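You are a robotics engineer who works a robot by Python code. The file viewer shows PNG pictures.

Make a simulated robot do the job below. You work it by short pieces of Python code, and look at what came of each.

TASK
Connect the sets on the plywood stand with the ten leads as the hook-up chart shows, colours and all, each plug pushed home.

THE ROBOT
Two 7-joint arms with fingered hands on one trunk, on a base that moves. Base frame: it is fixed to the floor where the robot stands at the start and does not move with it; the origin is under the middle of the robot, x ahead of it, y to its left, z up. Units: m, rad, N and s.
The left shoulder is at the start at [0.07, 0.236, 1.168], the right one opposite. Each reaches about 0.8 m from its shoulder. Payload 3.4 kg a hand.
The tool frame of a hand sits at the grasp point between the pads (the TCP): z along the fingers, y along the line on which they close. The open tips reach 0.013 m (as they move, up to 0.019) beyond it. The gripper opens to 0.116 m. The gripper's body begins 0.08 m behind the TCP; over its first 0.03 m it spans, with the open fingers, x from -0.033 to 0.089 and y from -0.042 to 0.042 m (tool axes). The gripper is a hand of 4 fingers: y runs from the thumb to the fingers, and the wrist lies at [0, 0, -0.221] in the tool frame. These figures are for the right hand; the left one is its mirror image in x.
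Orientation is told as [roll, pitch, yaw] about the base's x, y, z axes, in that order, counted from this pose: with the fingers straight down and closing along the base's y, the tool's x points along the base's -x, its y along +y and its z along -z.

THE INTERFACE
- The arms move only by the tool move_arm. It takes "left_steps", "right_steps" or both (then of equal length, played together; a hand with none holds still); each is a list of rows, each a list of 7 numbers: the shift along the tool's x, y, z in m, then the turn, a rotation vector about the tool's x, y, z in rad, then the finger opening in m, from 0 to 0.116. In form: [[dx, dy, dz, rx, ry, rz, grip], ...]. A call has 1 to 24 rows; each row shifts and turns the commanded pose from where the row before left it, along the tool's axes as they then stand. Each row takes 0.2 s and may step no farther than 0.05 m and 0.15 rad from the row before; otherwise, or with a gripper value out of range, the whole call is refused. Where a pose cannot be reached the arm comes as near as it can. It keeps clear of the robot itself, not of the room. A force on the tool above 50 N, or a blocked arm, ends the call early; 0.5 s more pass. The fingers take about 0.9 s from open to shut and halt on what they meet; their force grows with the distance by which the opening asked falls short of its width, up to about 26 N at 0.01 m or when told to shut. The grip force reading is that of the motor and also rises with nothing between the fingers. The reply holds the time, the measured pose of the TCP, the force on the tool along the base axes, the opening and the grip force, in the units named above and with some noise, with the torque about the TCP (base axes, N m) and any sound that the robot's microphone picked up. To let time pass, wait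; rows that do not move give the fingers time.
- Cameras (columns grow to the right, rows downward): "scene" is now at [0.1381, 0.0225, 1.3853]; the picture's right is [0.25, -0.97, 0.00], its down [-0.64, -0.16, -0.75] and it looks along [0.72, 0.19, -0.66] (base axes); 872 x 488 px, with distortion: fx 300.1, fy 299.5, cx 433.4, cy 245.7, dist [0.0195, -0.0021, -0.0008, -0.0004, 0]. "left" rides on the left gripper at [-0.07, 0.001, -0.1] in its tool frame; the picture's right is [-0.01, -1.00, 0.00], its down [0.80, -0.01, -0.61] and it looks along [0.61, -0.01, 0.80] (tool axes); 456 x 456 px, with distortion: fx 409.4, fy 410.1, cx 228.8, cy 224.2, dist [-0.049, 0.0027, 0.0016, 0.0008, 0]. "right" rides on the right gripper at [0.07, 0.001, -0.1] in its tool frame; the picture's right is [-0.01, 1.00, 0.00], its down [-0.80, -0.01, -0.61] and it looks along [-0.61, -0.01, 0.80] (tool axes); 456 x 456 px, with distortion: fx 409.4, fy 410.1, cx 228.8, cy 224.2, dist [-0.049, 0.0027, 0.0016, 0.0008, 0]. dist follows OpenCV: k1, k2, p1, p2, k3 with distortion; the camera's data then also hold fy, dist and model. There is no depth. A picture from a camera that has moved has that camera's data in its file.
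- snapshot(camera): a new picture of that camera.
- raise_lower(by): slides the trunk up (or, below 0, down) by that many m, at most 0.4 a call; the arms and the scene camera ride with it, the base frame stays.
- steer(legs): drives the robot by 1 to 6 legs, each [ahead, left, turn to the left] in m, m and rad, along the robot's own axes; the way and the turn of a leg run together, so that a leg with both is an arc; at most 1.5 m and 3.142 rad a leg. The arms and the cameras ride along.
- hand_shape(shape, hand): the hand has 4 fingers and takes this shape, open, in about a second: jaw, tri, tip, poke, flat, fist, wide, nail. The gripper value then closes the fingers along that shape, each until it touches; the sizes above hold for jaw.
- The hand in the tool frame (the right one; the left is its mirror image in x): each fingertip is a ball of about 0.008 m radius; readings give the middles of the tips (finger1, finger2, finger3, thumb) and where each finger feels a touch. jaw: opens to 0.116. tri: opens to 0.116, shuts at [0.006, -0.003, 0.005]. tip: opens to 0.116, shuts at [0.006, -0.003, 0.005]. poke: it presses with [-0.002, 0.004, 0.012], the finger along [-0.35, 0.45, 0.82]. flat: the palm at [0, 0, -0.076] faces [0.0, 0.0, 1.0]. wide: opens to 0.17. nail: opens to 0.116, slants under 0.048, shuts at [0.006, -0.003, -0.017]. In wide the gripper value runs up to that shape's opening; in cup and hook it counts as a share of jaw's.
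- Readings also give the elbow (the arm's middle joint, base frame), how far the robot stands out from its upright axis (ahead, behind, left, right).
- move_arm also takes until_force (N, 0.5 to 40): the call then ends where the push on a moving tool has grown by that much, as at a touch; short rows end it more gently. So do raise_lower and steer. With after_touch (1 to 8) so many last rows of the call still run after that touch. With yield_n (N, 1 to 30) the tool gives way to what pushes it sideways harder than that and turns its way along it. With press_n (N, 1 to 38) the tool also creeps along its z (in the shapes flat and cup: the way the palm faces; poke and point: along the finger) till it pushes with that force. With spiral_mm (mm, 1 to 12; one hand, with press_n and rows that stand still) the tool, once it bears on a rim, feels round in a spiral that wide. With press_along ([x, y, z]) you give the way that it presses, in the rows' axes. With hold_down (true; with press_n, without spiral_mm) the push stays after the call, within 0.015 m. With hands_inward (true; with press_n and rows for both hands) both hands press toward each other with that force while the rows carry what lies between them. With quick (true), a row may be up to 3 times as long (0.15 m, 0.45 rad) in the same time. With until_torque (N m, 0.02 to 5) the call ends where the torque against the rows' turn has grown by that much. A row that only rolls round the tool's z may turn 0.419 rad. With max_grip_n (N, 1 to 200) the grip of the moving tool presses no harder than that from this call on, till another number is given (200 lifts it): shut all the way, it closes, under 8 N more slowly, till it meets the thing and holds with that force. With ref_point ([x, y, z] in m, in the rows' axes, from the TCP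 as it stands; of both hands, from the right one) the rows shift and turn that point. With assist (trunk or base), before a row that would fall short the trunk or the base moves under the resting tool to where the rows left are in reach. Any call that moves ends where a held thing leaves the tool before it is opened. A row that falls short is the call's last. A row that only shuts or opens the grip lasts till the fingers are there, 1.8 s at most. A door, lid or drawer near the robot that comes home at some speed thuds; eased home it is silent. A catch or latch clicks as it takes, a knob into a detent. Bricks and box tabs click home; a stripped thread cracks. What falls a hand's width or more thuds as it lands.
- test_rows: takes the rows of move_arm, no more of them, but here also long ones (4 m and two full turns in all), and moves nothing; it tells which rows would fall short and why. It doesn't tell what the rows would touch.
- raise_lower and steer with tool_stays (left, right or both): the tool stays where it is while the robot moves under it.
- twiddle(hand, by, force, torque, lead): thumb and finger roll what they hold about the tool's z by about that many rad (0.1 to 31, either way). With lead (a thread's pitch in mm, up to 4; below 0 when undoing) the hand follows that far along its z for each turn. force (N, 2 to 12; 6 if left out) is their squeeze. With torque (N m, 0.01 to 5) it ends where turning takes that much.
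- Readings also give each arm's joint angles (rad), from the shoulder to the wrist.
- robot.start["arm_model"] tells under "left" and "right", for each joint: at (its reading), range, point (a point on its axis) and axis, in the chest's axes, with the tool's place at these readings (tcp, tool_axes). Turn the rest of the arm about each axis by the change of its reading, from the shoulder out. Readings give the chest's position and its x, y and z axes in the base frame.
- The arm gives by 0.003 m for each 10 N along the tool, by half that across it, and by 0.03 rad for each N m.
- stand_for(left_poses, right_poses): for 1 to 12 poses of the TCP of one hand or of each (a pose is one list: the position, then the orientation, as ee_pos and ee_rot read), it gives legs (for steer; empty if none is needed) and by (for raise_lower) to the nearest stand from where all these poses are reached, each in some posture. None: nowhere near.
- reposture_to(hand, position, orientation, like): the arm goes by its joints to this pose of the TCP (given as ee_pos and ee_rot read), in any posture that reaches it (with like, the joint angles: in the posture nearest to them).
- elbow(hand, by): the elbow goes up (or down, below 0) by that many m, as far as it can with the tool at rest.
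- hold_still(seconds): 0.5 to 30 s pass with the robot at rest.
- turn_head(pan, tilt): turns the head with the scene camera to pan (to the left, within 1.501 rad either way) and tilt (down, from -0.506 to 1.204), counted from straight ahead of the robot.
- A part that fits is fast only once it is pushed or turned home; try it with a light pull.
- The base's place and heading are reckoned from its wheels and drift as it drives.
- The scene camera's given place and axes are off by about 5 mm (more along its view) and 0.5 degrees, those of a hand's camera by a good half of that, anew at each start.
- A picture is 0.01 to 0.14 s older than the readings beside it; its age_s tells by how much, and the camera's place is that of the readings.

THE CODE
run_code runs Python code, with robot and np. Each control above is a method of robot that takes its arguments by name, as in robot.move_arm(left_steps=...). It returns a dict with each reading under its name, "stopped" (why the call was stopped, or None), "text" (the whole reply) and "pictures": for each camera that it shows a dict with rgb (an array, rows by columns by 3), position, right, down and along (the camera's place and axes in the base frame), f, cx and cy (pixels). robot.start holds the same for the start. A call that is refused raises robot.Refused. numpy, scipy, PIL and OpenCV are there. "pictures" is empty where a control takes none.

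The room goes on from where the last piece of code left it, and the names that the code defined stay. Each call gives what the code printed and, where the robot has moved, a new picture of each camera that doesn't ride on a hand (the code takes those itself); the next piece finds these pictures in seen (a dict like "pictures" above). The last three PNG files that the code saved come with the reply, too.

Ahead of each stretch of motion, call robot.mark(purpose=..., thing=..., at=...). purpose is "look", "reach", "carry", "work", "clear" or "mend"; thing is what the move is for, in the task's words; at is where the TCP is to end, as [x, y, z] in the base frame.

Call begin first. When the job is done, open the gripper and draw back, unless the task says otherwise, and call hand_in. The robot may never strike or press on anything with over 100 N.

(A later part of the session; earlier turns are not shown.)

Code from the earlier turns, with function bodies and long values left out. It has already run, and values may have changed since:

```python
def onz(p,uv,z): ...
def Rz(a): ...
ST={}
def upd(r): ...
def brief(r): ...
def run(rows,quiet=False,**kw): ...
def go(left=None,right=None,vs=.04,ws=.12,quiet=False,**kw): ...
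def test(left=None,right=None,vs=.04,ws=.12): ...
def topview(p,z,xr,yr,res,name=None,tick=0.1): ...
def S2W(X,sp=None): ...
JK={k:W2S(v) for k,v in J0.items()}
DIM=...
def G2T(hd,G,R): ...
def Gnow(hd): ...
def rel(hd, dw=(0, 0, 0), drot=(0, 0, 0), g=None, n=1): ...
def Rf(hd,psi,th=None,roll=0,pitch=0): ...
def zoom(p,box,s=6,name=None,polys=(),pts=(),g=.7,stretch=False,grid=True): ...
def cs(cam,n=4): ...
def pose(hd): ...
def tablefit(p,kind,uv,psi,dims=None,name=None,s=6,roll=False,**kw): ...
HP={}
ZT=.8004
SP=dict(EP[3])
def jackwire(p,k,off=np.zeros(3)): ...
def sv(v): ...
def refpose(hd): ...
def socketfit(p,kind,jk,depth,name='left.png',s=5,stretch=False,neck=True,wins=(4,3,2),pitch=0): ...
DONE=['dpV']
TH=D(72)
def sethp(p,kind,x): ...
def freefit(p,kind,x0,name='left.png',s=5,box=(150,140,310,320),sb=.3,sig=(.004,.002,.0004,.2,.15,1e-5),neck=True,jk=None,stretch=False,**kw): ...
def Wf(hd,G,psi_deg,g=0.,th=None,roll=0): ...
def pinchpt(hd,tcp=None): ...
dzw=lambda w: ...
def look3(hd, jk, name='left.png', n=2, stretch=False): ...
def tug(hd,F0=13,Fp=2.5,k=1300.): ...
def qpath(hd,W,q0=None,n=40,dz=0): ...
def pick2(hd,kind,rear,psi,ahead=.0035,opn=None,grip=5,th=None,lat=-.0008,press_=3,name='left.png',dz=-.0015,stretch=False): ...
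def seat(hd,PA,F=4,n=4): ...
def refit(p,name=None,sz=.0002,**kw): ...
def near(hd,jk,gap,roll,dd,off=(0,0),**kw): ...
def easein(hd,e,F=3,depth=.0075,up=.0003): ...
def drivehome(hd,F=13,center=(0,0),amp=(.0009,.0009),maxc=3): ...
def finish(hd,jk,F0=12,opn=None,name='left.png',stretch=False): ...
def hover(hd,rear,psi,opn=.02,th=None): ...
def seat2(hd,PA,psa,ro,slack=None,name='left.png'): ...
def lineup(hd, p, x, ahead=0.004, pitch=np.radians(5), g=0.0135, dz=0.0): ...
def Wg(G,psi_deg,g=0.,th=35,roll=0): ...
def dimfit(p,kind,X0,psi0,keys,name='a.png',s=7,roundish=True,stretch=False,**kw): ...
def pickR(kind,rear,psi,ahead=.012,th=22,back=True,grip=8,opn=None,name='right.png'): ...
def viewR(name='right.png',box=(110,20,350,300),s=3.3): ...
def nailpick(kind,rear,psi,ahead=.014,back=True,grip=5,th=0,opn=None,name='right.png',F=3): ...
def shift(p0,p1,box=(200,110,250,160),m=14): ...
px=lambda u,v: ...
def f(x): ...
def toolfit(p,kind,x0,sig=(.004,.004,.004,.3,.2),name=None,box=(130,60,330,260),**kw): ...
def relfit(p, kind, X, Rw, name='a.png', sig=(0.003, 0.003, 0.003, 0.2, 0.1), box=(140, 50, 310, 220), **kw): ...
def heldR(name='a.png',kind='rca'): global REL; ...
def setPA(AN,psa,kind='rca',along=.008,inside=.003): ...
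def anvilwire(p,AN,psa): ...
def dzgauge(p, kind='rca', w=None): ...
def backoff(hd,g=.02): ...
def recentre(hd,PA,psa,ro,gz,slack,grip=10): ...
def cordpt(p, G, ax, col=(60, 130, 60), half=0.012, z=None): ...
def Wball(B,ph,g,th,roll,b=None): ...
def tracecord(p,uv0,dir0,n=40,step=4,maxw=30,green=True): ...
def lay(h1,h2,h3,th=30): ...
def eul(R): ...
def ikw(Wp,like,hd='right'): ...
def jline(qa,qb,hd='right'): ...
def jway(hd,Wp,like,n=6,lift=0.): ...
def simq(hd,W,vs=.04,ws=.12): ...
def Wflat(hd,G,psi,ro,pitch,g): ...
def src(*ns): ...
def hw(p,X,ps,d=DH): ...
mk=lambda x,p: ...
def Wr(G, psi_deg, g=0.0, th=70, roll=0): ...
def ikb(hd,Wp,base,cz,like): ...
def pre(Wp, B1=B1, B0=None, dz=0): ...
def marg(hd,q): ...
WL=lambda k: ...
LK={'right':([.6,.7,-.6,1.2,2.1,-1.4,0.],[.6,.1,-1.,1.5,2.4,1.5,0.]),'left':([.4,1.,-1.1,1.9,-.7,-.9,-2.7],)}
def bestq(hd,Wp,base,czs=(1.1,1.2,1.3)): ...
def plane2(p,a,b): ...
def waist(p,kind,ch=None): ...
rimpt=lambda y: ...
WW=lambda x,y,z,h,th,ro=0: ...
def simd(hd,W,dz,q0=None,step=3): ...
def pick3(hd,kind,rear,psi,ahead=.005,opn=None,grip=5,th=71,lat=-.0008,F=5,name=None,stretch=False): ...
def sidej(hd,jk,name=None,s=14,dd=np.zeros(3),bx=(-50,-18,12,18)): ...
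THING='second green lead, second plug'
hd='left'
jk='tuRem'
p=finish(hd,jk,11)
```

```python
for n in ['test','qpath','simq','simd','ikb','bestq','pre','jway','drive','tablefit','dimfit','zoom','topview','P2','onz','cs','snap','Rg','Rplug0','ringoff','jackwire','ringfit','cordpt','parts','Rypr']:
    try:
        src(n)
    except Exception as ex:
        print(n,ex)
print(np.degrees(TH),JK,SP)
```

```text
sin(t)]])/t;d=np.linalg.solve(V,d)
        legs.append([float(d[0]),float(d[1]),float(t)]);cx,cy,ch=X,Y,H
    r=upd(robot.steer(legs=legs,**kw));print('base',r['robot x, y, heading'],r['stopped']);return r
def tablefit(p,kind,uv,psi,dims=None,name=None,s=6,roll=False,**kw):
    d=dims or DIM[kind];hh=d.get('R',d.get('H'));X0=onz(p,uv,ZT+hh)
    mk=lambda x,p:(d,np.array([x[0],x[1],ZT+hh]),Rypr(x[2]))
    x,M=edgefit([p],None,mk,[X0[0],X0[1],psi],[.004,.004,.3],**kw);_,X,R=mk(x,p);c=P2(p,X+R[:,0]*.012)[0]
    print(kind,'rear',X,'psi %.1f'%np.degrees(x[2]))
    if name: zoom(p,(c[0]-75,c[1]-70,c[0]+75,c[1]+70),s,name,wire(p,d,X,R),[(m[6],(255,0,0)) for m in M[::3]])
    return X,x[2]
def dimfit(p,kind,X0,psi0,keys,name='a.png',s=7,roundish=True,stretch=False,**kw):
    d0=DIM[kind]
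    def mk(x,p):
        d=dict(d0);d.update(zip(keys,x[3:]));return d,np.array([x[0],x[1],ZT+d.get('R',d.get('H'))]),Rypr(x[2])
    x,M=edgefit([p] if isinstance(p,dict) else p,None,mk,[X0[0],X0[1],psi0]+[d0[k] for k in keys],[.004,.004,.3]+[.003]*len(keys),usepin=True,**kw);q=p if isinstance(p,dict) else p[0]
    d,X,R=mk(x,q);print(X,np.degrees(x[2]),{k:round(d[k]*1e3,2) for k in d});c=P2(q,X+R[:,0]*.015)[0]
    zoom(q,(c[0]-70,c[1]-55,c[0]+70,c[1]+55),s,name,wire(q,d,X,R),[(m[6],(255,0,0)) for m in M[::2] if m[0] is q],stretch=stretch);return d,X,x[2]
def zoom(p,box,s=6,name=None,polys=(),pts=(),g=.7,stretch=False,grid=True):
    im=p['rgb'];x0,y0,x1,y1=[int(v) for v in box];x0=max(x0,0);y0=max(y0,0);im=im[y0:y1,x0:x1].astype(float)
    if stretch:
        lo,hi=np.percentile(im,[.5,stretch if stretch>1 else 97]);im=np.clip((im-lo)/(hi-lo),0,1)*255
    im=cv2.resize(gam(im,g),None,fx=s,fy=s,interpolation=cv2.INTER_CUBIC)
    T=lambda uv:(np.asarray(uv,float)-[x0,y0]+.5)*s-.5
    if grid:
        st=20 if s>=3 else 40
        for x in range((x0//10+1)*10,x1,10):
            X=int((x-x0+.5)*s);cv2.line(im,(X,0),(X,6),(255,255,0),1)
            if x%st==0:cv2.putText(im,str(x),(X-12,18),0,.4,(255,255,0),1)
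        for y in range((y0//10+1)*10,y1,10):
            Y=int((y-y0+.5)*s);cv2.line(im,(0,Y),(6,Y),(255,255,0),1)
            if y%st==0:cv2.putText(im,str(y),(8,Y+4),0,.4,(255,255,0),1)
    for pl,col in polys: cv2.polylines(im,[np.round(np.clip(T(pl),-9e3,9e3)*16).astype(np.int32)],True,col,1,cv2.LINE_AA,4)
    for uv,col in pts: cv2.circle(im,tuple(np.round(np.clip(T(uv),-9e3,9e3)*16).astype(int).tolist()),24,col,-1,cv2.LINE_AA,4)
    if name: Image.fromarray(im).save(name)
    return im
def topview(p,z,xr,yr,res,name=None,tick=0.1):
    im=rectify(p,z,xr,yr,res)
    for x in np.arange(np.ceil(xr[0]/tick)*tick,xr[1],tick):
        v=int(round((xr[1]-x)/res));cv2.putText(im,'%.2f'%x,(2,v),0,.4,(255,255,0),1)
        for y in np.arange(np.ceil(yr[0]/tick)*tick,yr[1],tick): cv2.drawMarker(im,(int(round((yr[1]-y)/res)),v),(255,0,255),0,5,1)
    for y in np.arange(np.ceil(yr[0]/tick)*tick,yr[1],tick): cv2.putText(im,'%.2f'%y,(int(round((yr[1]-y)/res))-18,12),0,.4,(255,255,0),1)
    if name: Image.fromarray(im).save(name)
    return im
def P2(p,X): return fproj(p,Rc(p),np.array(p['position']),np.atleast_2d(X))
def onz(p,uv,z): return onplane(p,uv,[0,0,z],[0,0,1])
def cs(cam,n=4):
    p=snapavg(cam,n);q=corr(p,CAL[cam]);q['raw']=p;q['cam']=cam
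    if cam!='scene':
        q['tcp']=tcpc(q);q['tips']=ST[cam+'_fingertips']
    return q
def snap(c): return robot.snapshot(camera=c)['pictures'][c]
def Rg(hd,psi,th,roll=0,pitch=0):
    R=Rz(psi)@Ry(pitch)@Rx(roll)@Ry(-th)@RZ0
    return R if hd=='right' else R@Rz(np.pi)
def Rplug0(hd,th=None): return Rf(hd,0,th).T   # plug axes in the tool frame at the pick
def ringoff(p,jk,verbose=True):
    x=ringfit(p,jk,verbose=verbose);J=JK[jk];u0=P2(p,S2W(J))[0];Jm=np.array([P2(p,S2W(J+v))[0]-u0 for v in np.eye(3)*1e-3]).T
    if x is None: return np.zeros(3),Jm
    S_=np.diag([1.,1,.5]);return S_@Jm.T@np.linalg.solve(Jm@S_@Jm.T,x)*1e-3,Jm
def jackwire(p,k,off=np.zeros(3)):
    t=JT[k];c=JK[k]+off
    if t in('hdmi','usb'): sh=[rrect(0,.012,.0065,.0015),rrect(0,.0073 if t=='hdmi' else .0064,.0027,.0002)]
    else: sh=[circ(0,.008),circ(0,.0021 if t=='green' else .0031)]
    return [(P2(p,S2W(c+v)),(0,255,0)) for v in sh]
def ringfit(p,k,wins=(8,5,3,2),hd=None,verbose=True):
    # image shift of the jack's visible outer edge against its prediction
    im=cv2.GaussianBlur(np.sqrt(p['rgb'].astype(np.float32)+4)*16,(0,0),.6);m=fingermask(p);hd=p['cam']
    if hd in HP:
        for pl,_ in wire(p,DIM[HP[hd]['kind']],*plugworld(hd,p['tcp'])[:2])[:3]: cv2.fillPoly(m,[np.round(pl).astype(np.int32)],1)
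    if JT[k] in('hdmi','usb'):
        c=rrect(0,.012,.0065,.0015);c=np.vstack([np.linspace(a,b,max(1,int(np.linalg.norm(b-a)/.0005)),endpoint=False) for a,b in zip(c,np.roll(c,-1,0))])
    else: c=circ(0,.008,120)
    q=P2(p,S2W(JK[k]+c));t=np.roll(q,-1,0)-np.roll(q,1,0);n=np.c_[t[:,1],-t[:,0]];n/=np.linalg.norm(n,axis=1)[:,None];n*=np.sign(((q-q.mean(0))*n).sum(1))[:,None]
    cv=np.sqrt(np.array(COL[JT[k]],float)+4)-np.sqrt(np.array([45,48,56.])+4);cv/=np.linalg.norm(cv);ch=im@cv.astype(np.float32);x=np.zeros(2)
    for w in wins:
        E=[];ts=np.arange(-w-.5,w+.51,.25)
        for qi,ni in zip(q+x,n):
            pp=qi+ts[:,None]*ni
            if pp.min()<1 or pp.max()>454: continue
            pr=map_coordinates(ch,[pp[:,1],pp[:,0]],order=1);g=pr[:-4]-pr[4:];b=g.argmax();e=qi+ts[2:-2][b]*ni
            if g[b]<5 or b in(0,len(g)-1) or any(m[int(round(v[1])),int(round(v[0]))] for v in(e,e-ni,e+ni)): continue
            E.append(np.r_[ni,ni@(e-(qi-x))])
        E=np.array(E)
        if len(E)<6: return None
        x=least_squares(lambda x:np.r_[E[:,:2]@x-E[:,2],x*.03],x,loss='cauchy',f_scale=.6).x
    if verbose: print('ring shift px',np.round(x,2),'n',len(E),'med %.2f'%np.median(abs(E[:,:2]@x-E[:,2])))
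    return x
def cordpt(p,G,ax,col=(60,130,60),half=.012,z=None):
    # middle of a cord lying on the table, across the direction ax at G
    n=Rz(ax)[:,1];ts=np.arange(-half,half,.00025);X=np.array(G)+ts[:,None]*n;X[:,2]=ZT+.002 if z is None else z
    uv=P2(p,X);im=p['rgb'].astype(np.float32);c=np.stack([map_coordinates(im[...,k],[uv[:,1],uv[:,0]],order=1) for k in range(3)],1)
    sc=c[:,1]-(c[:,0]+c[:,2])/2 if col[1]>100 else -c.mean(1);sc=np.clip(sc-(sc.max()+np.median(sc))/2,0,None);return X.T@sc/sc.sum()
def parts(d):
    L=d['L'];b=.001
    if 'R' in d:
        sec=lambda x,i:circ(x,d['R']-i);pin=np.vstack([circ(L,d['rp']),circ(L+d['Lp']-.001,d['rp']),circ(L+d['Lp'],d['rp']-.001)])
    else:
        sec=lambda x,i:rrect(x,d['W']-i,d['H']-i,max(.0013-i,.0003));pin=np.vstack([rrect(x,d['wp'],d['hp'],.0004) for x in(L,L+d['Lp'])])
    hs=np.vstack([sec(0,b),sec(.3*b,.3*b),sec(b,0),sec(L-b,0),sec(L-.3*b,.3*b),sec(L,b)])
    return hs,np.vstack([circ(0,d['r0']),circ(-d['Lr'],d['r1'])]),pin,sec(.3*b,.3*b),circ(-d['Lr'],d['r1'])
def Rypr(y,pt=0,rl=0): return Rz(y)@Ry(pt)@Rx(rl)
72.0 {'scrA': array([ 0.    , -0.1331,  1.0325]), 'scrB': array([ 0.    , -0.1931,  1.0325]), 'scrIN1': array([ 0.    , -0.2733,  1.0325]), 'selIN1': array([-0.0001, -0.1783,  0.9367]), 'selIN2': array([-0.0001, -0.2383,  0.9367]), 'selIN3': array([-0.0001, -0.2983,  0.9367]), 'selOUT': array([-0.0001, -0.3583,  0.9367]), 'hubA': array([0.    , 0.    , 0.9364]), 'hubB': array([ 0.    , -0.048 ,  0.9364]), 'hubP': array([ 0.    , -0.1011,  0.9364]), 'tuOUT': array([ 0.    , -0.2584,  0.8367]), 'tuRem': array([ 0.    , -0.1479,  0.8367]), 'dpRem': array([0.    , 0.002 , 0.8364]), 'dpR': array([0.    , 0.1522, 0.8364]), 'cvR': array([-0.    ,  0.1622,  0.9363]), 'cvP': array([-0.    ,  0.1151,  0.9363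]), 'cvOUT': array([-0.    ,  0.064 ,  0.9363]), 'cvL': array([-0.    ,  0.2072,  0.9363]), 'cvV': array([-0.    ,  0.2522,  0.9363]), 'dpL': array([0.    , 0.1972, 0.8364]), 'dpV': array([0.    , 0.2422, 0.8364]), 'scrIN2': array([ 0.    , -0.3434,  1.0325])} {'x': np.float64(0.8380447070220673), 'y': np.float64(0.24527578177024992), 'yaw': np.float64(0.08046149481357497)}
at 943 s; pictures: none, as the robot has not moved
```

```python
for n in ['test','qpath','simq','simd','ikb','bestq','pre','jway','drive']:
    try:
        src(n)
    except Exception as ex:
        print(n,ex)
S=cs('scene',12)
topview(S,ZT+.004,(.40,1.10),(-.95,.60),.0012,'a.png')
zoom(S,(560,200,790,320),5,'b.png')
```

```text
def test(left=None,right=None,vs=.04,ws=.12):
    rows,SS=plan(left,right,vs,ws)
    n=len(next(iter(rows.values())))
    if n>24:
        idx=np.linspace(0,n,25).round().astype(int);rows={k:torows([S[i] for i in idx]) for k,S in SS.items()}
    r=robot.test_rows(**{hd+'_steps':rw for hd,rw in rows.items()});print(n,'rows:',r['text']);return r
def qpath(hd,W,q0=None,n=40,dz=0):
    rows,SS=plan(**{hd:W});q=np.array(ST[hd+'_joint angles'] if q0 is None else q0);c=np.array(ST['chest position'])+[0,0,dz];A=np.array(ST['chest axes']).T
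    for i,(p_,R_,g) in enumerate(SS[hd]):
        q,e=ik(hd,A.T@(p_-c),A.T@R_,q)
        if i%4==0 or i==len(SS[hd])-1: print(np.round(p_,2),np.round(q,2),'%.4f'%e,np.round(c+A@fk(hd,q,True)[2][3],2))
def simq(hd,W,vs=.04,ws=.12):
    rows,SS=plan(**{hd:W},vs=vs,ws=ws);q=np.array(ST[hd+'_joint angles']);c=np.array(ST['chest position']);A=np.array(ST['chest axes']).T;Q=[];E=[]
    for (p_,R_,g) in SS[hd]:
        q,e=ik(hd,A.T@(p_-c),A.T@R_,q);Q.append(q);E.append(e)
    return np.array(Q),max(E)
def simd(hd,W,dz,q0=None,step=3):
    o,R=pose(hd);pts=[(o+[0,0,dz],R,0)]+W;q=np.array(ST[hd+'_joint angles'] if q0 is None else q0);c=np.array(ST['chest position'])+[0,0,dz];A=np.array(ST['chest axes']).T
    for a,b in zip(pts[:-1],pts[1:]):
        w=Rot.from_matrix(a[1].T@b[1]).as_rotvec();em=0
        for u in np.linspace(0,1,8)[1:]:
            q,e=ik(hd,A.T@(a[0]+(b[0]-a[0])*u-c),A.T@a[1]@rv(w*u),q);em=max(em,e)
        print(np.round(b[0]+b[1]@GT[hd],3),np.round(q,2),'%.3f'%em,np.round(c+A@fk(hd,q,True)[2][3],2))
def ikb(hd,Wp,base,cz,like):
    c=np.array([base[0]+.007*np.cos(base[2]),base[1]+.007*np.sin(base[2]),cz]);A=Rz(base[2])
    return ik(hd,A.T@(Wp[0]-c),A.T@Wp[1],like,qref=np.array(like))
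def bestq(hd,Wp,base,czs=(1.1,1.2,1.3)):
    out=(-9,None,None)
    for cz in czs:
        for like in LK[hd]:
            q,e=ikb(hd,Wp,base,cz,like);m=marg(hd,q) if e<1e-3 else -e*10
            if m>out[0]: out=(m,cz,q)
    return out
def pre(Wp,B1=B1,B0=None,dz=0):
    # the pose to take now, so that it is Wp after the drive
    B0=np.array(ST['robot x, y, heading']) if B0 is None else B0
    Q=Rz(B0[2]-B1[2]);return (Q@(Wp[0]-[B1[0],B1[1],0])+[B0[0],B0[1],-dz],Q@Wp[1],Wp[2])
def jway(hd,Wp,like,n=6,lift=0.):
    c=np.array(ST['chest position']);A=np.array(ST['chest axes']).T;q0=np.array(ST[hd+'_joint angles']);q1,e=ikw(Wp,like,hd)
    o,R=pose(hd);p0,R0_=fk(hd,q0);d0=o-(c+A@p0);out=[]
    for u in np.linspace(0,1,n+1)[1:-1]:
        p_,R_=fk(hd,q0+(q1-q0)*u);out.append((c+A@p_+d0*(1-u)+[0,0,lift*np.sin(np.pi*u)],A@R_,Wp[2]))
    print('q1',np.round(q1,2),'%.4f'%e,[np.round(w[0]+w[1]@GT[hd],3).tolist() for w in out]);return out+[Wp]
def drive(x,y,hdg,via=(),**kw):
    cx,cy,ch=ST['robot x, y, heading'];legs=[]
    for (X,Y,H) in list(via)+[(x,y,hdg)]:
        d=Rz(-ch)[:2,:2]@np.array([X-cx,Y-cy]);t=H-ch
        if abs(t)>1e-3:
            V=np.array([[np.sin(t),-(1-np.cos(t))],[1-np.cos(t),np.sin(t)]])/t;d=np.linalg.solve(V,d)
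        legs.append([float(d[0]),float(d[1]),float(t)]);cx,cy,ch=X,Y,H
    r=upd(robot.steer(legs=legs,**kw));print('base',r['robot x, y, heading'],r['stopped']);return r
at 943 s; pictures: a.png, b.png
```

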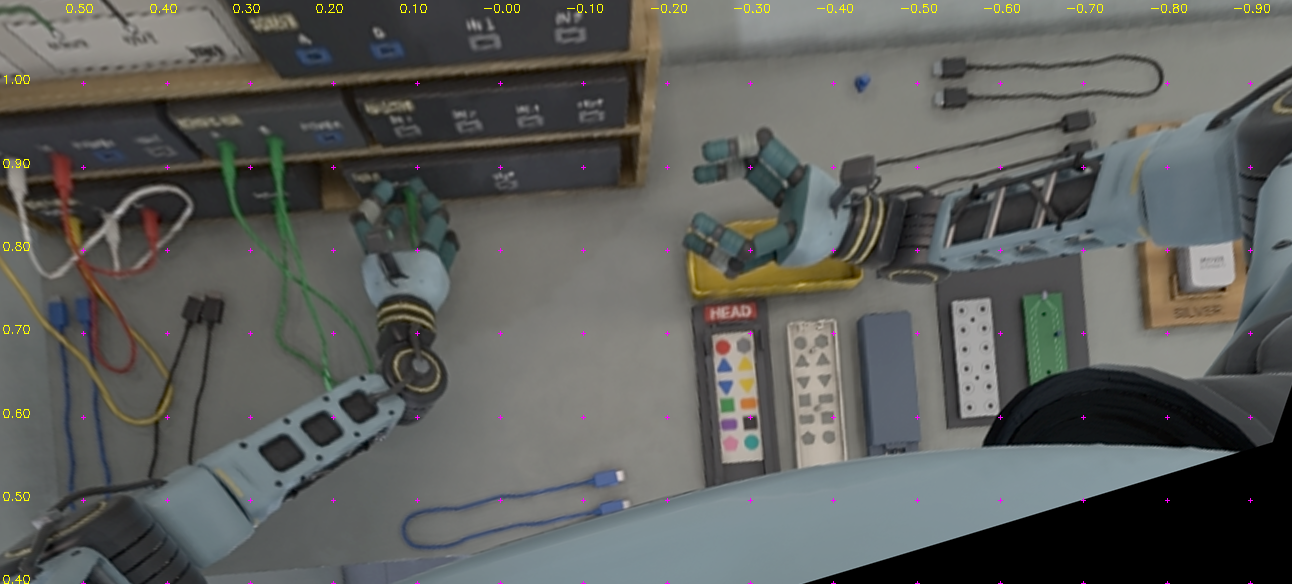

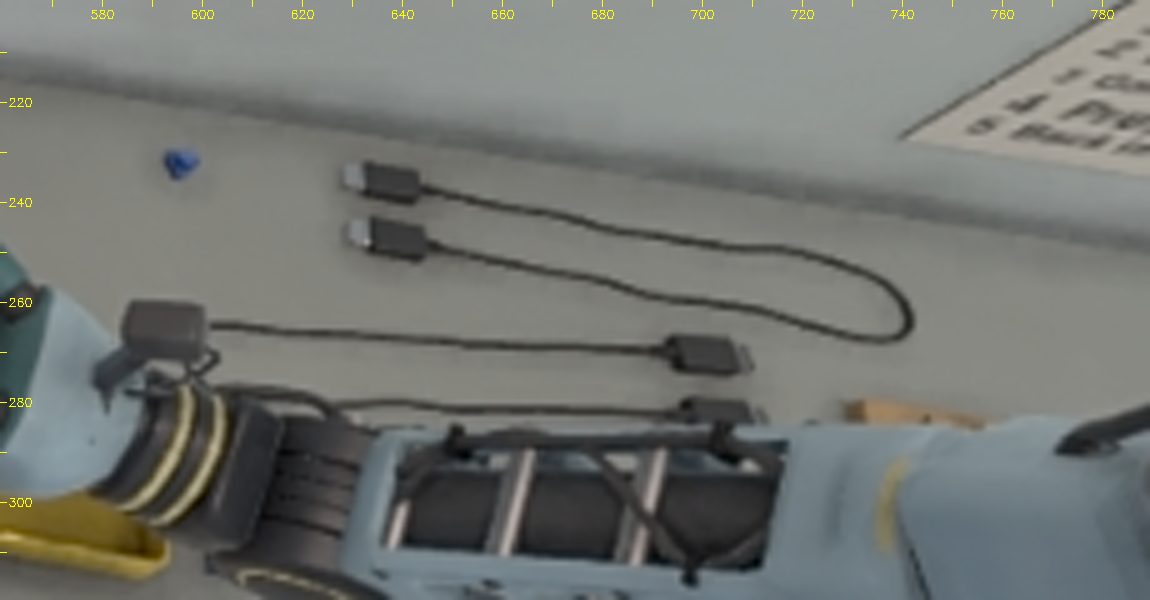

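```python
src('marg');print(LK)
def Wins(hd,jk,gap=.03,th=74,g=0.):
    return Wf(hd,S2W(JK[jk]+[-gap,0,.0025]),np.degrees(SP['yaw']),g,th)
TG={'R2':Wf('right',[.916,-.68,ZT+.0085],-80,0,71),'R2o':Wf('right',[.951,-.677,ZT+.0085],-80,0,71),'R1':Wf('right',[.983,-.553,ZT+.0085],90,0,71),
    'tuOUT':Wins('right','tuOUT'),'selIN1':Wins('right','selIN1'),'selOUT':Wins('right','selOUT'),'scrIN2':Wins('right','scrIN2'),
    'p0':Wf('right',[.72,-.08,ZT+.0085],0,0,71),'p30':Wf('right',[.72,-.05,ZT+.0085],30,0,71),'p-30':Wf('right',[.72,-.08,ZT+.0085],-30,0,71)}
import time
t0=time.time()
print(list(TG))
for base in [(.3395,-.156,.282),(.42,-.25,.45),(.40,-.25,.3),(.38,-.3,.45),(.42,-.3,.6),(.38,-.3,.2),(.40,-.38,.4),(.42,-.38,.7),(.36,-.25,.5)]:
    out=[bestq('right',W,base,(1.1,1.18,1.26)) for W in TG.values()]
    print(base,' '.join('%5.2f@%.2f'%(o[0],o[1]) for o in out))
print(time.time()-t0)
```

```text
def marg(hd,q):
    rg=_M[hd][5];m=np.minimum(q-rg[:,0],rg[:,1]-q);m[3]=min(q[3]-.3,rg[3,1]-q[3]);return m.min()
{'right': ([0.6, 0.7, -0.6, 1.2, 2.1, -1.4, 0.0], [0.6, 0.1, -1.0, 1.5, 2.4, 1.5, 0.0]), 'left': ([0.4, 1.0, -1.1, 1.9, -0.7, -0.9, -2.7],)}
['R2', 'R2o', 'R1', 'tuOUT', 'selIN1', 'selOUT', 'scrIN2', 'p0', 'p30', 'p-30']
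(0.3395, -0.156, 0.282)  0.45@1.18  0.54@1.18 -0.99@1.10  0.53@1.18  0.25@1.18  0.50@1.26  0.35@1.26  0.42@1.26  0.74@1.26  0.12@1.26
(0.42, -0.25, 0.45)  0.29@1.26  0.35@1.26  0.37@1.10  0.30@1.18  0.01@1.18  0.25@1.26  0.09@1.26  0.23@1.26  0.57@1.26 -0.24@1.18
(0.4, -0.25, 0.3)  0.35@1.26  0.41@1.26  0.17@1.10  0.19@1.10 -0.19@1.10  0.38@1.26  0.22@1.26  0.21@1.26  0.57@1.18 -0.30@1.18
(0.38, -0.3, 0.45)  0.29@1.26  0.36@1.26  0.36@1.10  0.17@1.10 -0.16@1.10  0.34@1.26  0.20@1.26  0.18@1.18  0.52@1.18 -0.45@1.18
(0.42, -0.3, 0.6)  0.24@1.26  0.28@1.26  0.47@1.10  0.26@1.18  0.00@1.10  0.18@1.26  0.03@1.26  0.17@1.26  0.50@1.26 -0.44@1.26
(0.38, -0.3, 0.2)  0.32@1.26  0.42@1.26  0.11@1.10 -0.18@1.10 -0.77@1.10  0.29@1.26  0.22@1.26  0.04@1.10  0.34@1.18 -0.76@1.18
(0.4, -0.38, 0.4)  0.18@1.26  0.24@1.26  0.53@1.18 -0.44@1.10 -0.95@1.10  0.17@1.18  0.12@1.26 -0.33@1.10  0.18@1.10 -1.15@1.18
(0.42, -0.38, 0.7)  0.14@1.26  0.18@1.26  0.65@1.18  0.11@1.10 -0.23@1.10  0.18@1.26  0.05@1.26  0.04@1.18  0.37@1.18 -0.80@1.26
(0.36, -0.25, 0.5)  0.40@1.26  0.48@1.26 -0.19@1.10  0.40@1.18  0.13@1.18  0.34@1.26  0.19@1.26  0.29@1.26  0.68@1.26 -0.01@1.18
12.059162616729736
at 943 s; pictures: none, as the robot has not moved
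```

```python
print(ST['chest position'],ST['left_joint angles'],ST['right_joint angles'])
DZ=1.18-ST['chest position'][2];print(DZ)
up=lambda W,dz:(W[0]+[0,0,dz],W[1],W[2])
R2i=onz(S,(696,280.5),ZT+.0052);R2o=onz(S,(693,269.5),ZT+.0052);print(R2i,R2o,onz(S,(710,271.5),ZT+.0052))
HV=Wf('right',[.93,-.655,ZT+.04],-82,.024,71)
WR=[Wf('right',[.80,-.30,1.0],55,.04,85),Wf('right',[.86,-.45,1.03],0,.03,75),Wf('right',[.91,-.60,1.01],-55,.024,71),up(HV,-DZ)]
qpath('right',WR)
for cz in(1.18,):
    print(bestq('right',HV,ST['robot x, y, heading'],(cz,)))
SIDEL=Wf('left',[.745,.20,.99],-65,.06,95)
WL=backoff('left',.02)+[Wf('left',[.72,.15,1.02],-25,.05,85),up(SIDEL,-DZ)]
qpath('left',WL)
print(bestq('left',SIDEL,ST['robot x, y, heading'],(1.18,)))
```

```text
[0.3429, -0.1558, 1.3243] [0.469, 0.501, -1.447, 1.286, -1.162, -0.836, -2.527] [0.904, 0.951, -2.11, 1.319, 0.768, 1.253, 1.777]
-0.1443000000000001
[ 0.9212 -0.6767  0.8056] [ 0.9517 -0.6732  0.8056] [ 0.9574 -0.7132  0.8056]
[ 0.78 -0.22  0.94] [ 0.9   0.94 -2.11  1.31  0.77  1.25  1.78] 0.0000 [ 0.66 -0.53  1.2 ]
[ 0.79 -0.29  1.01] [ 1.    1.45 -2.08  1.89  0.98  0.89  1.55] 0.0000 [ 0.59 -0.61  1.28]
[ 0.82 -0.36  1.04] [ 1.    1.68 -2.07  2.15  1.52  0.83  1.16] 0.0000 [ 0.54 -0.63  1.32]
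[ 0.85 -0.43  1.05] [ 1.06  1.73 -2.05  2.28  2.17  0.97  0.76] 0.0000 [ 0.52 -0.64  1.32]
[ 0.88 -0.5   1.05] [ 1.14  1.63 -2.01  2.23  2.67  1.28  0.63] 0.0000 [ 0.55 -0.63  1.31]
[ 0.9  -0.58  1.03] [-0.32  1.19 -0.22  1.98  2.86  1.46  0.3 ] 0.0000 [ 0.54 -0.61  1.21]
[ 0.92 -0.64  1.01] [ 0.15  0.87 -0.32  1.51  2.8   1.64  0.17] 0.0000 [ 0.58 -0.55  1.15]
[ 0.93 -0.66  1.  ] [ 0.33  0.77 -0.35  1.24  2.75  1.67  0.19] 0.0000 [ 0.61 -0.52  1.14]
(np.float64(0.3482830646364996), 1.18, array([ 1.1006,  1.0786, -1.7285,  1.2626,  0.4264, -1.6588, -2.4508]))
[0.83 0.1  0.85] [ 0.47  0.49 -1.45  1.27 -1.16 -0.83 -2.52] 0.0000 [0.43 0.22 1.1 ]
[0.74 0.1  0.93] [ 0.4   0.91 -1.49  1.83 -1.25 -0.86 -2.57] 0.0001 [0.36 0.3  1.15]
[0.72 0.16 1.06] [ 0.68  1.41 -1.52  2.   -2.17 -0.6  -1.53] 0.0000 [0.31 0.36 1.27]
[0.73 0.2  1.13] [ 1.15  1.35 -1.72  1.63 -2.86 -1.06 -0.66] 0.0000 [0.35 0.36 1.29]
[0.74 0.21 1.15] [ 1.38  1.19 -1.93  1.39 -2.84 -1.31 -0.6 ] 0.0000 [0.39 0.36 1.29]
(np.float64(0.0), 1.18, array([ 1.3464,  1.2   , -1.8961,  1.4036, -2.8623, -1.3034, -0.5905]))
at 943 s; pictures: none, as the robot has not moved
```

```python
r=test(left=WL,right=WR)
base=ST['robot x, y, heading']
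for k,W in TG.items():
    for like in ([.3,.77,-.35,1.24,2.6,1.6,.2],[1.0,1.2,-1.8,1.6,1.8,.9,1.0]):
        q,e=ikb('right',W,base,1.18,like);print(k,np.round(q,2),'%.3f'%e,end=' | ')
    print()
```

```text
28 rows: every row is in reach
left fingertips at the last pose, as now bent (base frame): [[0.756, 0.213, 1.171], [0.757, 0.211, 1.133], [0.726, 0.197, 1.133], [0.725, 0.199, 1.171]]
right fingertips at the last pose, as now bent (base frame): [[0.899, -0.673, 1.021], [0.897, -0.661, 0.986], [0.963, -0.653, 0.985], [0.965, -0.665, 1.021]]
R2 [ 0.2   0.77 -0.27  1.23  2.72  1.55  0.23] 0.000 | R2 [ 0.25  0.87 -0.44  1.23  2.86  1.58  0.32] 0.000 | 
R2o [ 0.38  0.7  -0.33  1.02  2.67  1.47  0.22] 0.000 | R2o [ 0.45  0.8  -0.57  1.02  2.86  1.51  0.31] 0.000 | 
R1 [ 0.99  0.86 -1.26  0.03 -0.45  1.97  2.58] 0.128 | R1 [ 0.84  0.83 -2.48  0.03  1.02  2.01  2.34] 0.158 | 
tuOUT [ 0.36  0.1  -1.2   1.59  2.24  1.43 -0.11] 0.000 | tuOUT [ 0.74  0.17 -1.6   1.59  2.61  1.65  0.16] 0.000 | 
selIN1 [ 0.57 -0.17 -1.2   1.5   2.35  1.58 -0.28] 0.000 | selIN1 [ 0.87 -0.1  -1.47  1.5   2.7   1.75 -0.05] 0.000 | 
selOUT [ 0.35  0.44 -1.07  2.18  2.42  1.55 -0.36] 0.000 | selOUT [ 0.95  0.57 -1.6   2.18  2.79  1.81  0.07] 0.000 | 
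scrIN2 [ 0.57  0.32 -1.03  2.28  2.57  1.78 -0.56] 0.000 | scrIN2 [ 0.94  0.47 -1.31  2.28  2.86  1.92 -0.24] 0.000 | 
p0 [ 0.1   0.22 -1.31  1.82  2.06  1.63 -0.05] 0.000 | p0 [ 0.51  0.25 -1.68  1.82  2.42  1.91  0.18] 0.000 | 
p30 [ 0.11  0.51 -1.29  2.02  2.19  1.1  -0.17] 0.000 | p30 [ 0.69  0.51 -1.85  2.02  2.43  1.44  0.16] 0.000 | 
p-30 [ 0.17 -0.17 -1.19  1.38  2.02  1.98  0.12] 0.000 | p-30 [ 0.19 -0.16 -1.21  1.38  2.06  2.01  0.13] 0.000 |
at 943 s; pictures: scene
```

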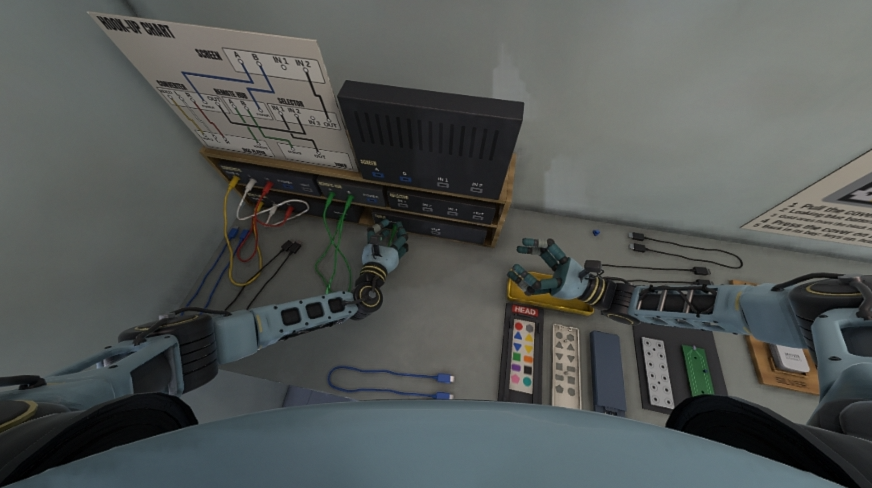

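```python
THING='first black lead, first plug'
HV=Wf('right',[.919,-.662,ZT+.04],-82,.024,71)
WR[-1]=up(HV,-DZ)
robot.mark(purpose='reach',thing=THING,at=HV[0].tolist())
r=go(left=WL,right=WR)
print(ST['chest position'])
dz=HV[0][2]-pose('right')[0][2];print(dz)
if not r['stopped']:
    r=upd(robot.raise_lower(by=float(dz)));brief(r)
p=cs('right',6);zoom(p,(0,0,456,456),2,'right.png')
B=cs('left',6);zoom(B,(0,0,456,456),2,'left.png',sum([jackwire(B,k)[:1] for k in('tuOUT','selIN1','selIN2','selOUT','scrIN2','scrB')],[]))
```

```text
t=952.2 stopped=None
 l p=[0.7393, 0.2098, 1.1494] e=[-3.077, -1.477, 1.939] F=[-0.6, -0.6, 0.0] gap=0.0591 gf=0.1 elb=[0.3896, 0.3624, 1.2881] q=[1.35, 1.21, -1.9, 1.4, -2.86, -1.32, -0.59]
 r p=[0.9213, -0.6654, 1.0038] e=[0.01, 1.242, 1.724] F=[-0.1, -0.2, 1.2] gap=0.0253 gf=0.1 elb=[0.5841, -0.4839, 1.1064] q=[0.21, 0.57, 0.01, 1.31, 2.45, 1.55, 0.0]
  >> left joints allow a turn about the tool's z of: [2.269, -3.665] | right joints allow a turn about the tool's z of: [3.142, -3.142]
[0.3422, -0.1525, 1.324]
-0.14447570274160215
t=954.5 stopped=None
 l p=[0.7393, 0.2098, 1.0079] e=[-3.077, -1.477, 1.938] F=[0.6, -0.2, -0.2] gap=0.0591 gf=0.0 elb=[0.3879, 0.3608, 1.1467] q=[1.35, 1.2, -1.91, 1.39, -2.86, -1.32, -0.59]
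 r p=[0.9204, -0.6672, 0.8613] e=[0.009, 1.242, 1.722] F=[0.9, 0.4, 0.2] gap=0.0253 gf=0.1 elb=[0.5851, -0.4843, 0.9609] q=[0.21, 0.56, 0.01, 1.31, 2.45, 1.55, 0.0]
at 954 s; pictures: scene, right.png, left.png
```

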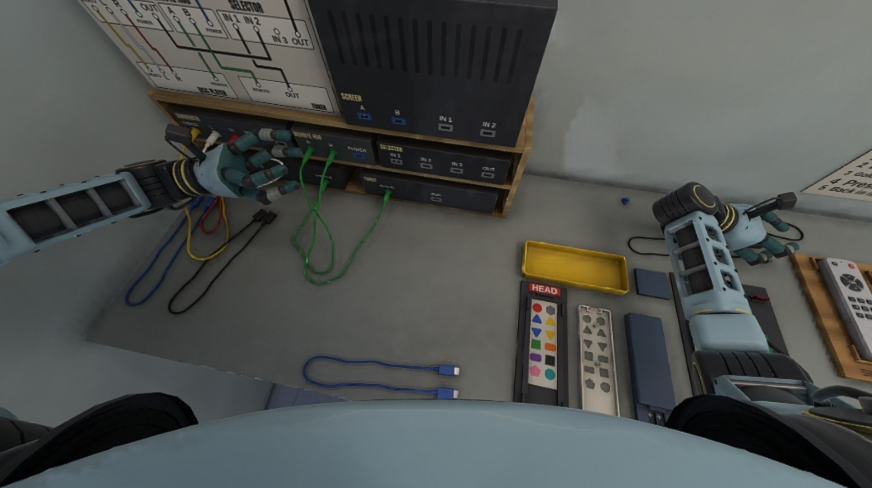

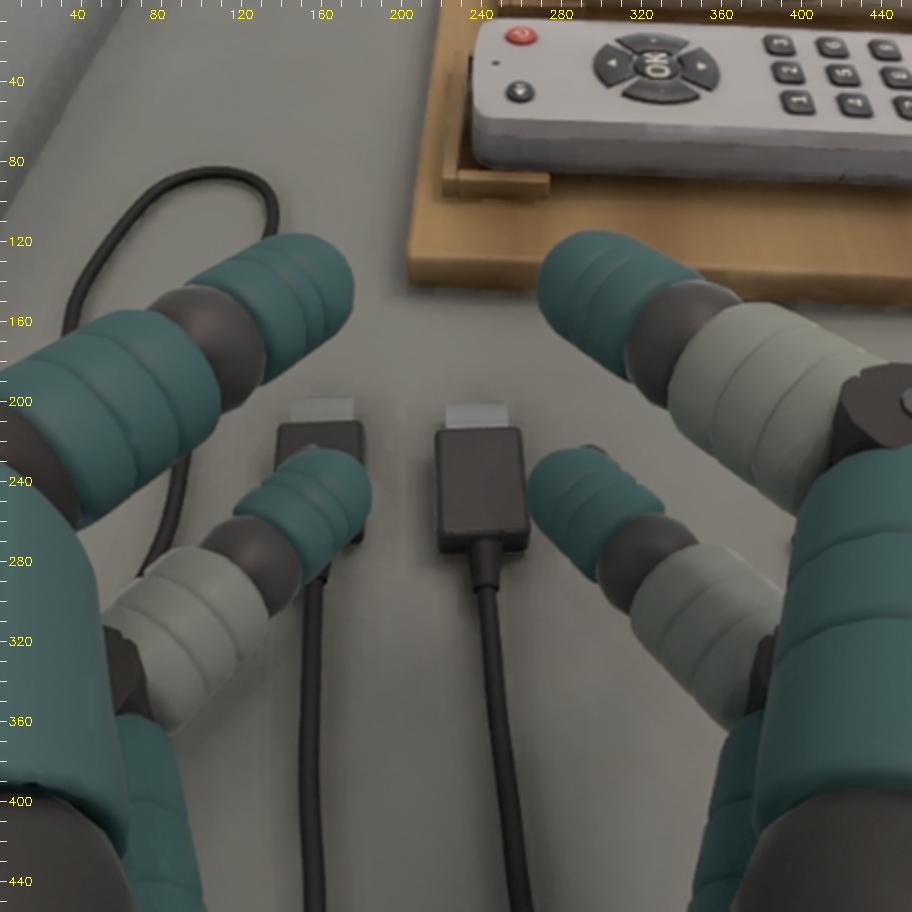

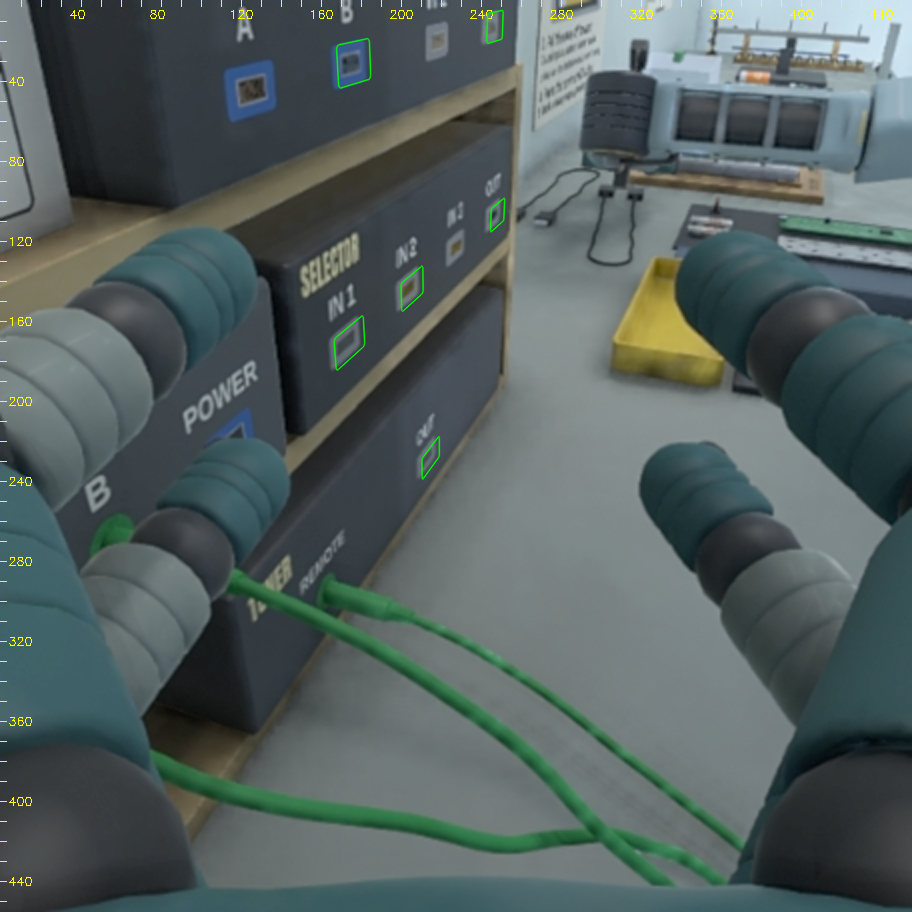

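```python
X,psi=tablefit(p,'hdmi',(242,270),np.radians(-82),name='right.png',usepin=True)
d,X2,psi2=dimfit(p,'hdmi',X,psi,['L','W','Lp','wp'])
Xo,psio=tablefit(p,'hdmi',(160,268),np.radians(-82),usepin=True)
print(Rz(-psi)@(Xo-X),Rz(-psi)@(Gnow('right')-X),ST['right_fingertips'])
```

```text
edges 157 med 0.33 outl 0.08 bias -0.08; hdmi rear [ 0.9164 -0.6753  0.8056] psi -79.8
edges 152 med 0.14 outl 0.00 bias 0.56; [ 0.9166 -0.6757  0.8056] -80.04356309116777 {'L': np.float64(26.03), 'W': np.float64(9.42), 'H': 5.2, 'r0': 3.4, 'r1': 2.5, 'Lr': 9.5, 'wp': np.float64(6.85), 'hp': 2.3, 'Lp': np.float64(8.16)}
edges 101 med 0.23 outl 0.01 bias -0.15; hdmi rear [ 0.9515 -0.6723  0.8056] psi -78.9
[0.0032 0.035  0.    ] [-0.0106  0.0061  0.0364] [[0.0185, 0.0195, 0.0039], [-0.0191, 0.0197, 0.0043], [-0.0192, -0.0212, 0.0059], [0.019, -0.0198, 0.0047]]
at 954 s; pictures: right.png, a.png
```

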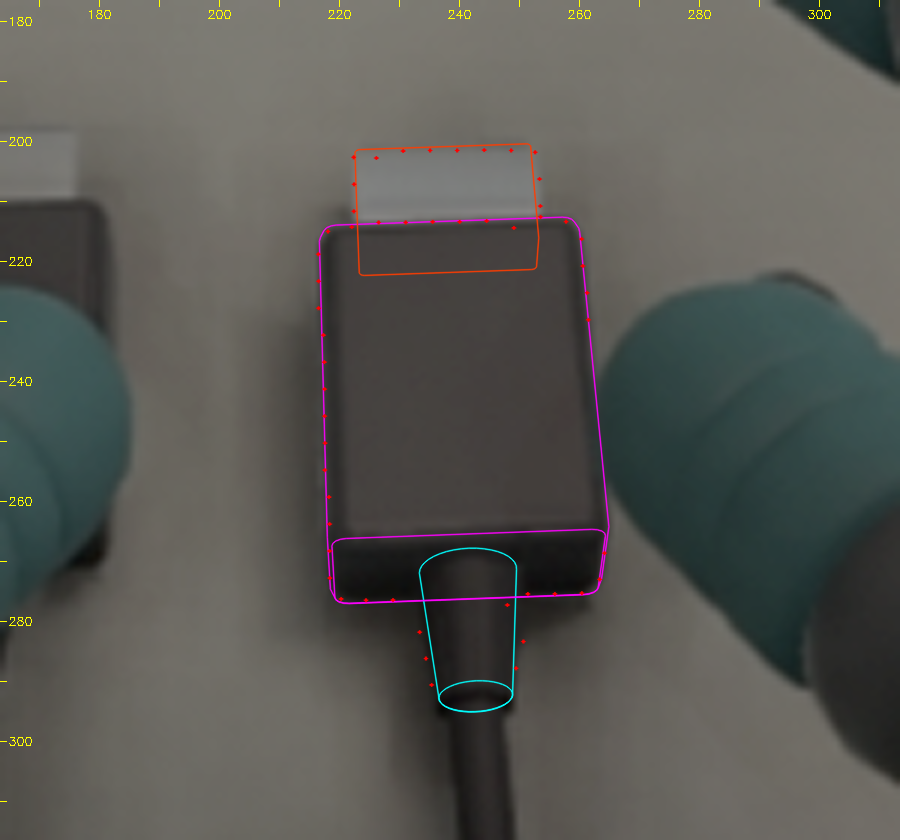

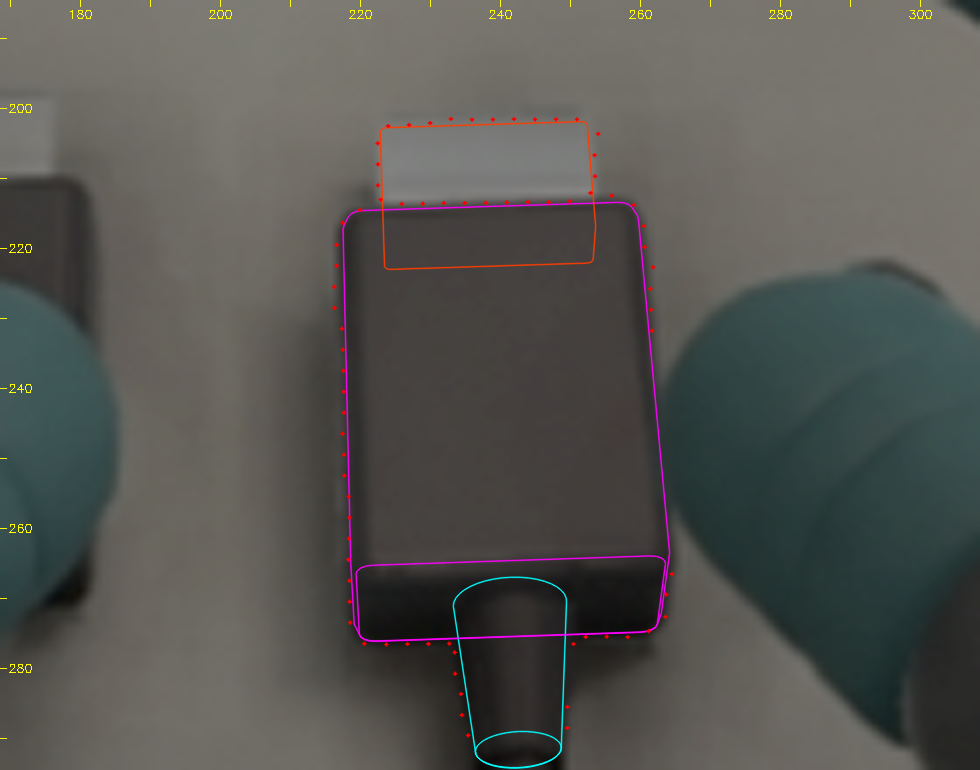

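```python
DIM['hdmi'].update(L=.0264,W=.0096,Lp=.0085,wp=.0069)
def pick4(hd,kind,rear,psi,ahead=.005,opn=None,grip=10,th=71,lat=-.0008,F=5,name=None,stretch=False,back=.009):
    d=DIM[kind];opn=opn or 2*d['W']+.004;name=name or hd+'.png'
    Rp=Rf(hd,psi,np.radians(th));G=rear+Rz(psi)@[ahead,lat,0];G[2]=ZT+.0085
    robot.mark(purpose='reach',thing=THING,at=G2T(hd,G,Rp).tolist())
    w=lambda a,z:(G2T(hd,G+Rz(psi)@[a,0,z],Rp),Rp,opn)
    r=go(**{hd:[w(-ahead-back-.002,.012),w(-ahead-back+.002,.002),w(-.004,.001),w(0,.0008)]},vs=.007,ws=.06,until_force=5,quiet=True)
    if r['stopped']: return cs(hd,3)
    e=G-Gnow(hd);print('off',np.round(Rz(-psi)@e*1e3,1),end=' ');e[2]=0
    dn=(pose(hd)[1].T@[0,0,-1.]).tolist()
    r=run({hd:rel(hd,e if np.linalg.norm(e)>.001 else e*0,g=opn)+[[0,0,0,0,0,0,opn]]*2+[[0,0,0,0,0,0,0.]]*2},press_n=F,press_along=dn,max_grip_n=grip,quiet=True)
    p=cs(hd,3);print('G',Gnow(hd),r[hd+'_wrist_force'],r.get(hd+'_touch'),r[hd+'_fingertips'],r['t'])
    hh=d['H'];x=freefit(p,kind,[ahead,0,hh-.0075,0,np.radians(th)-TH,0],sig=(.004,.002,.0003,.1,.01),name=name,stretch=stretch,usepin=True,neck=False);sethp(p,kind,x);return p
hd='right'
p=pick4(hd,'hdmi',X2,psi2)
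print(ST['right_joint angles'],ST['right_elbow'] if 'right_elbow' in ST else list(ST))
```

```text
off [ 0.1 -0.4  0.3] G [ 0.9176 -0.6805  0.8069] [-1.2, -1.2, 5.8] [None, [-0.0204, 0.0136, 0.0069], [-0.0189, -0.0089, 0.0065], None] [[0.0184, 0.0063, 0.0036], [-0.0186, 0.0165, 0.0051], [-0.0188, -0.0135, 0.0037], [0.0192, -0.0052, 0.0041]] 959.4
edges 153 med 0.29 outl 0.07 bias 0.42; right hdmi ahead,left,dz mm [ 4.64 -1.35 -2.32] ypr [ 2.3 -0.9 -0. ]
[0.194, 0.555, 0.019, 1.194, 2.429, 1.435, 0.084] [0.5852, -0.4819, 0.9576]
at 959 s; pictures: scene, right.png
```

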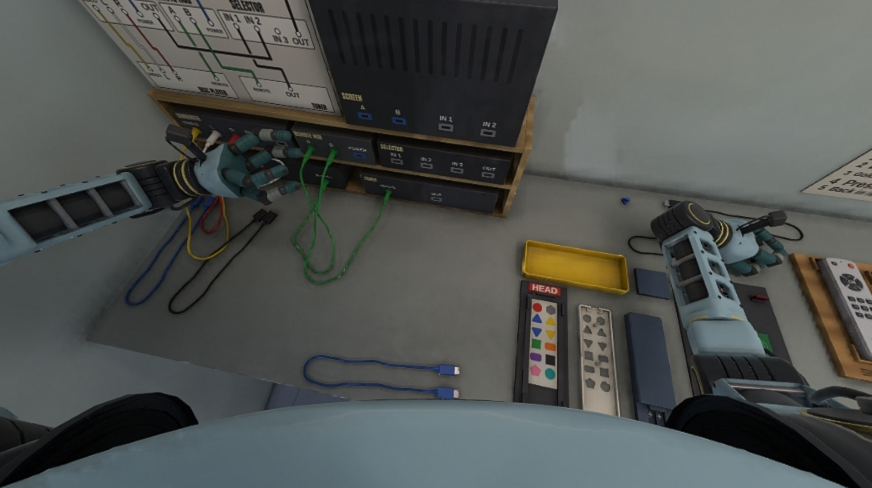

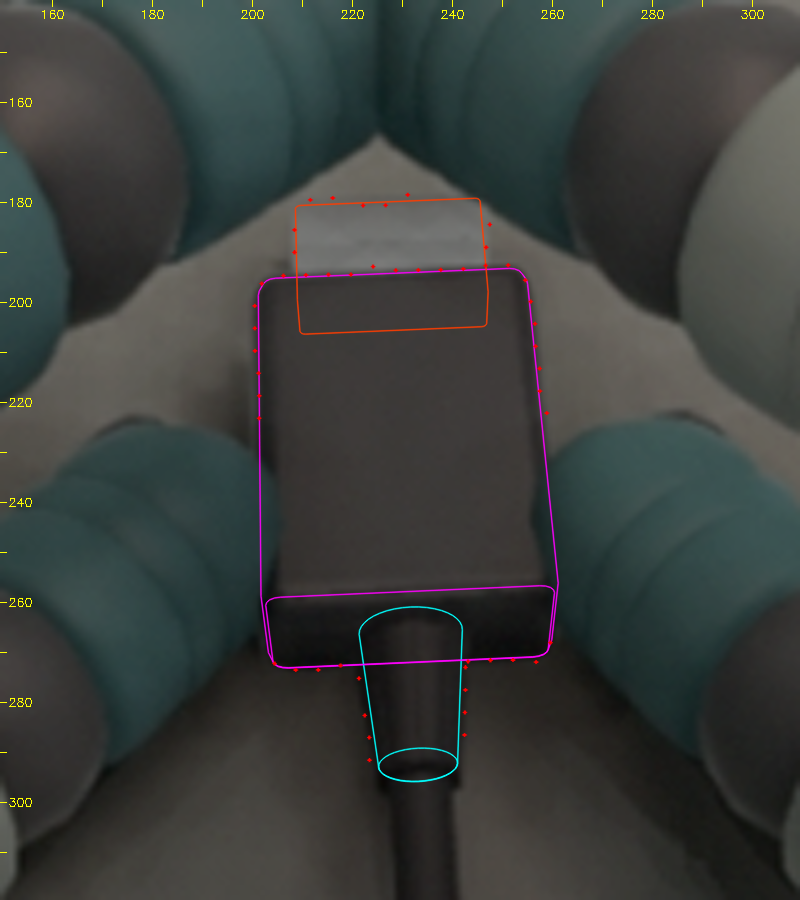

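```python
o,R=pose(hd)
robot.mark(purpose='carry',thing=THING,at=(o+[0,0,.05]).tolist())
r=go(right=[(o+[0,0,.012],R,0.),(o+[0,0,.05],R,0.)],vs=.012,max_grip_n=16)
p=cs(hd,3);x=freefit(p,'hdmi',HP[hd]['f'],sig=(.003,.002,.001,.1,.2,.05),name='right.png',usepin=True,neck=False)
print(ST['right_fingertips'],r.get('right_touch'))
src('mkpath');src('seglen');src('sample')
```

```text
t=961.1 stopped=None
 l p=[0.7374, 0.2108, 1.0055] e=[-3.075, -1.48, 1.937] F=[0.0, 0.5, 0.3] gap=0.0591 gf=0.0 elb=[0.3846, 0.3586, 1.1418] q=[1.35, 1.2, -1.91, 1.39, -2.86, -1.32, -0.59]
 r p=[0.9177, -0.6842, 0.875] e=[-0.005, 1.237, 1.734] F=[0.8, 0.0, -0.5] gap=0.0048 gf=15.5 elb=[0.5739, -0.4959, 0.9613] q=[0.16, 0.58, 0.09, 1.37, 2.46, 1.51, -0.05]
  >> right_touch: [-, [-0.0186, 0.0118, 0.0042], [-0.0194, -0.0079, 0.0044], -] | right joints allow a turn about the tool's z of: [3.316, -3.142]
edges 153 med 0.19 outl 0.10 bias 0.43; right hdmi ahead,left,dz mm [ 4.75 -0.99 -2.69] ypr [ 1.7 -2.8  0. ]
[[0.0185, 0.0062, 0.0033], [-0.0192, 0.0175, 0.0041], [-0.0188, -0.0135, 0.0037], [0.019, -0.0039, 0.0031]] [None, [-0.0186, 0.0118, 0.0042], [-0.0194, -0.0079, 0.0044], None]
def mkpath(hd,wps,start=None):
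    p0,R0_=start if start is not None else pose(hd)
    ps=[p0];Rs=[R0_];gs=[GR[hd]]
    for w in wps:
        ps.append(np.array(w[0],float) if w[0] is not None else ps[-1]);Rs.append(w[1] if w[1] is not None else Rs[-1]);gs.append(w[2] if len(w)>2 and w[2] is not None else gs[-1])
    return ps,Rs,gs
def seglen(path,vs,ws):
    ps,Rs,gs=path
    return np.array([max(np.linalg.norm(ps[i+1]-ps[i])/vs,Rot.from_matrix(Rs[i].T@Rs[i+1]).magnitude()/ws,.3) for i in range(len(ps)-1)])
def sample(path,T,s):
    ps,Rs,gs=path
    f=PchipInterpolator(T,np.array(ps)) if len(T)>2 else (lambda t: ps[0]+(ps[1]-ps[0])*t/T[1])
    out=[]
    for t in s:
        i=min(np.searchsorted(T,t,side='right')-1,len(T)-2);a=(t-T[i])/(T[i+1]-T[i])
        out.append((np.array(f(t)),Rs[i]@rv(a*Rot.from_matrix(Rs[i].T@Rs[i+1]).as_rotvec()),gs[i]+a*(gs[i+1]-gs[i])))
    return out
at 961 s; pictures: scene, right.png
```

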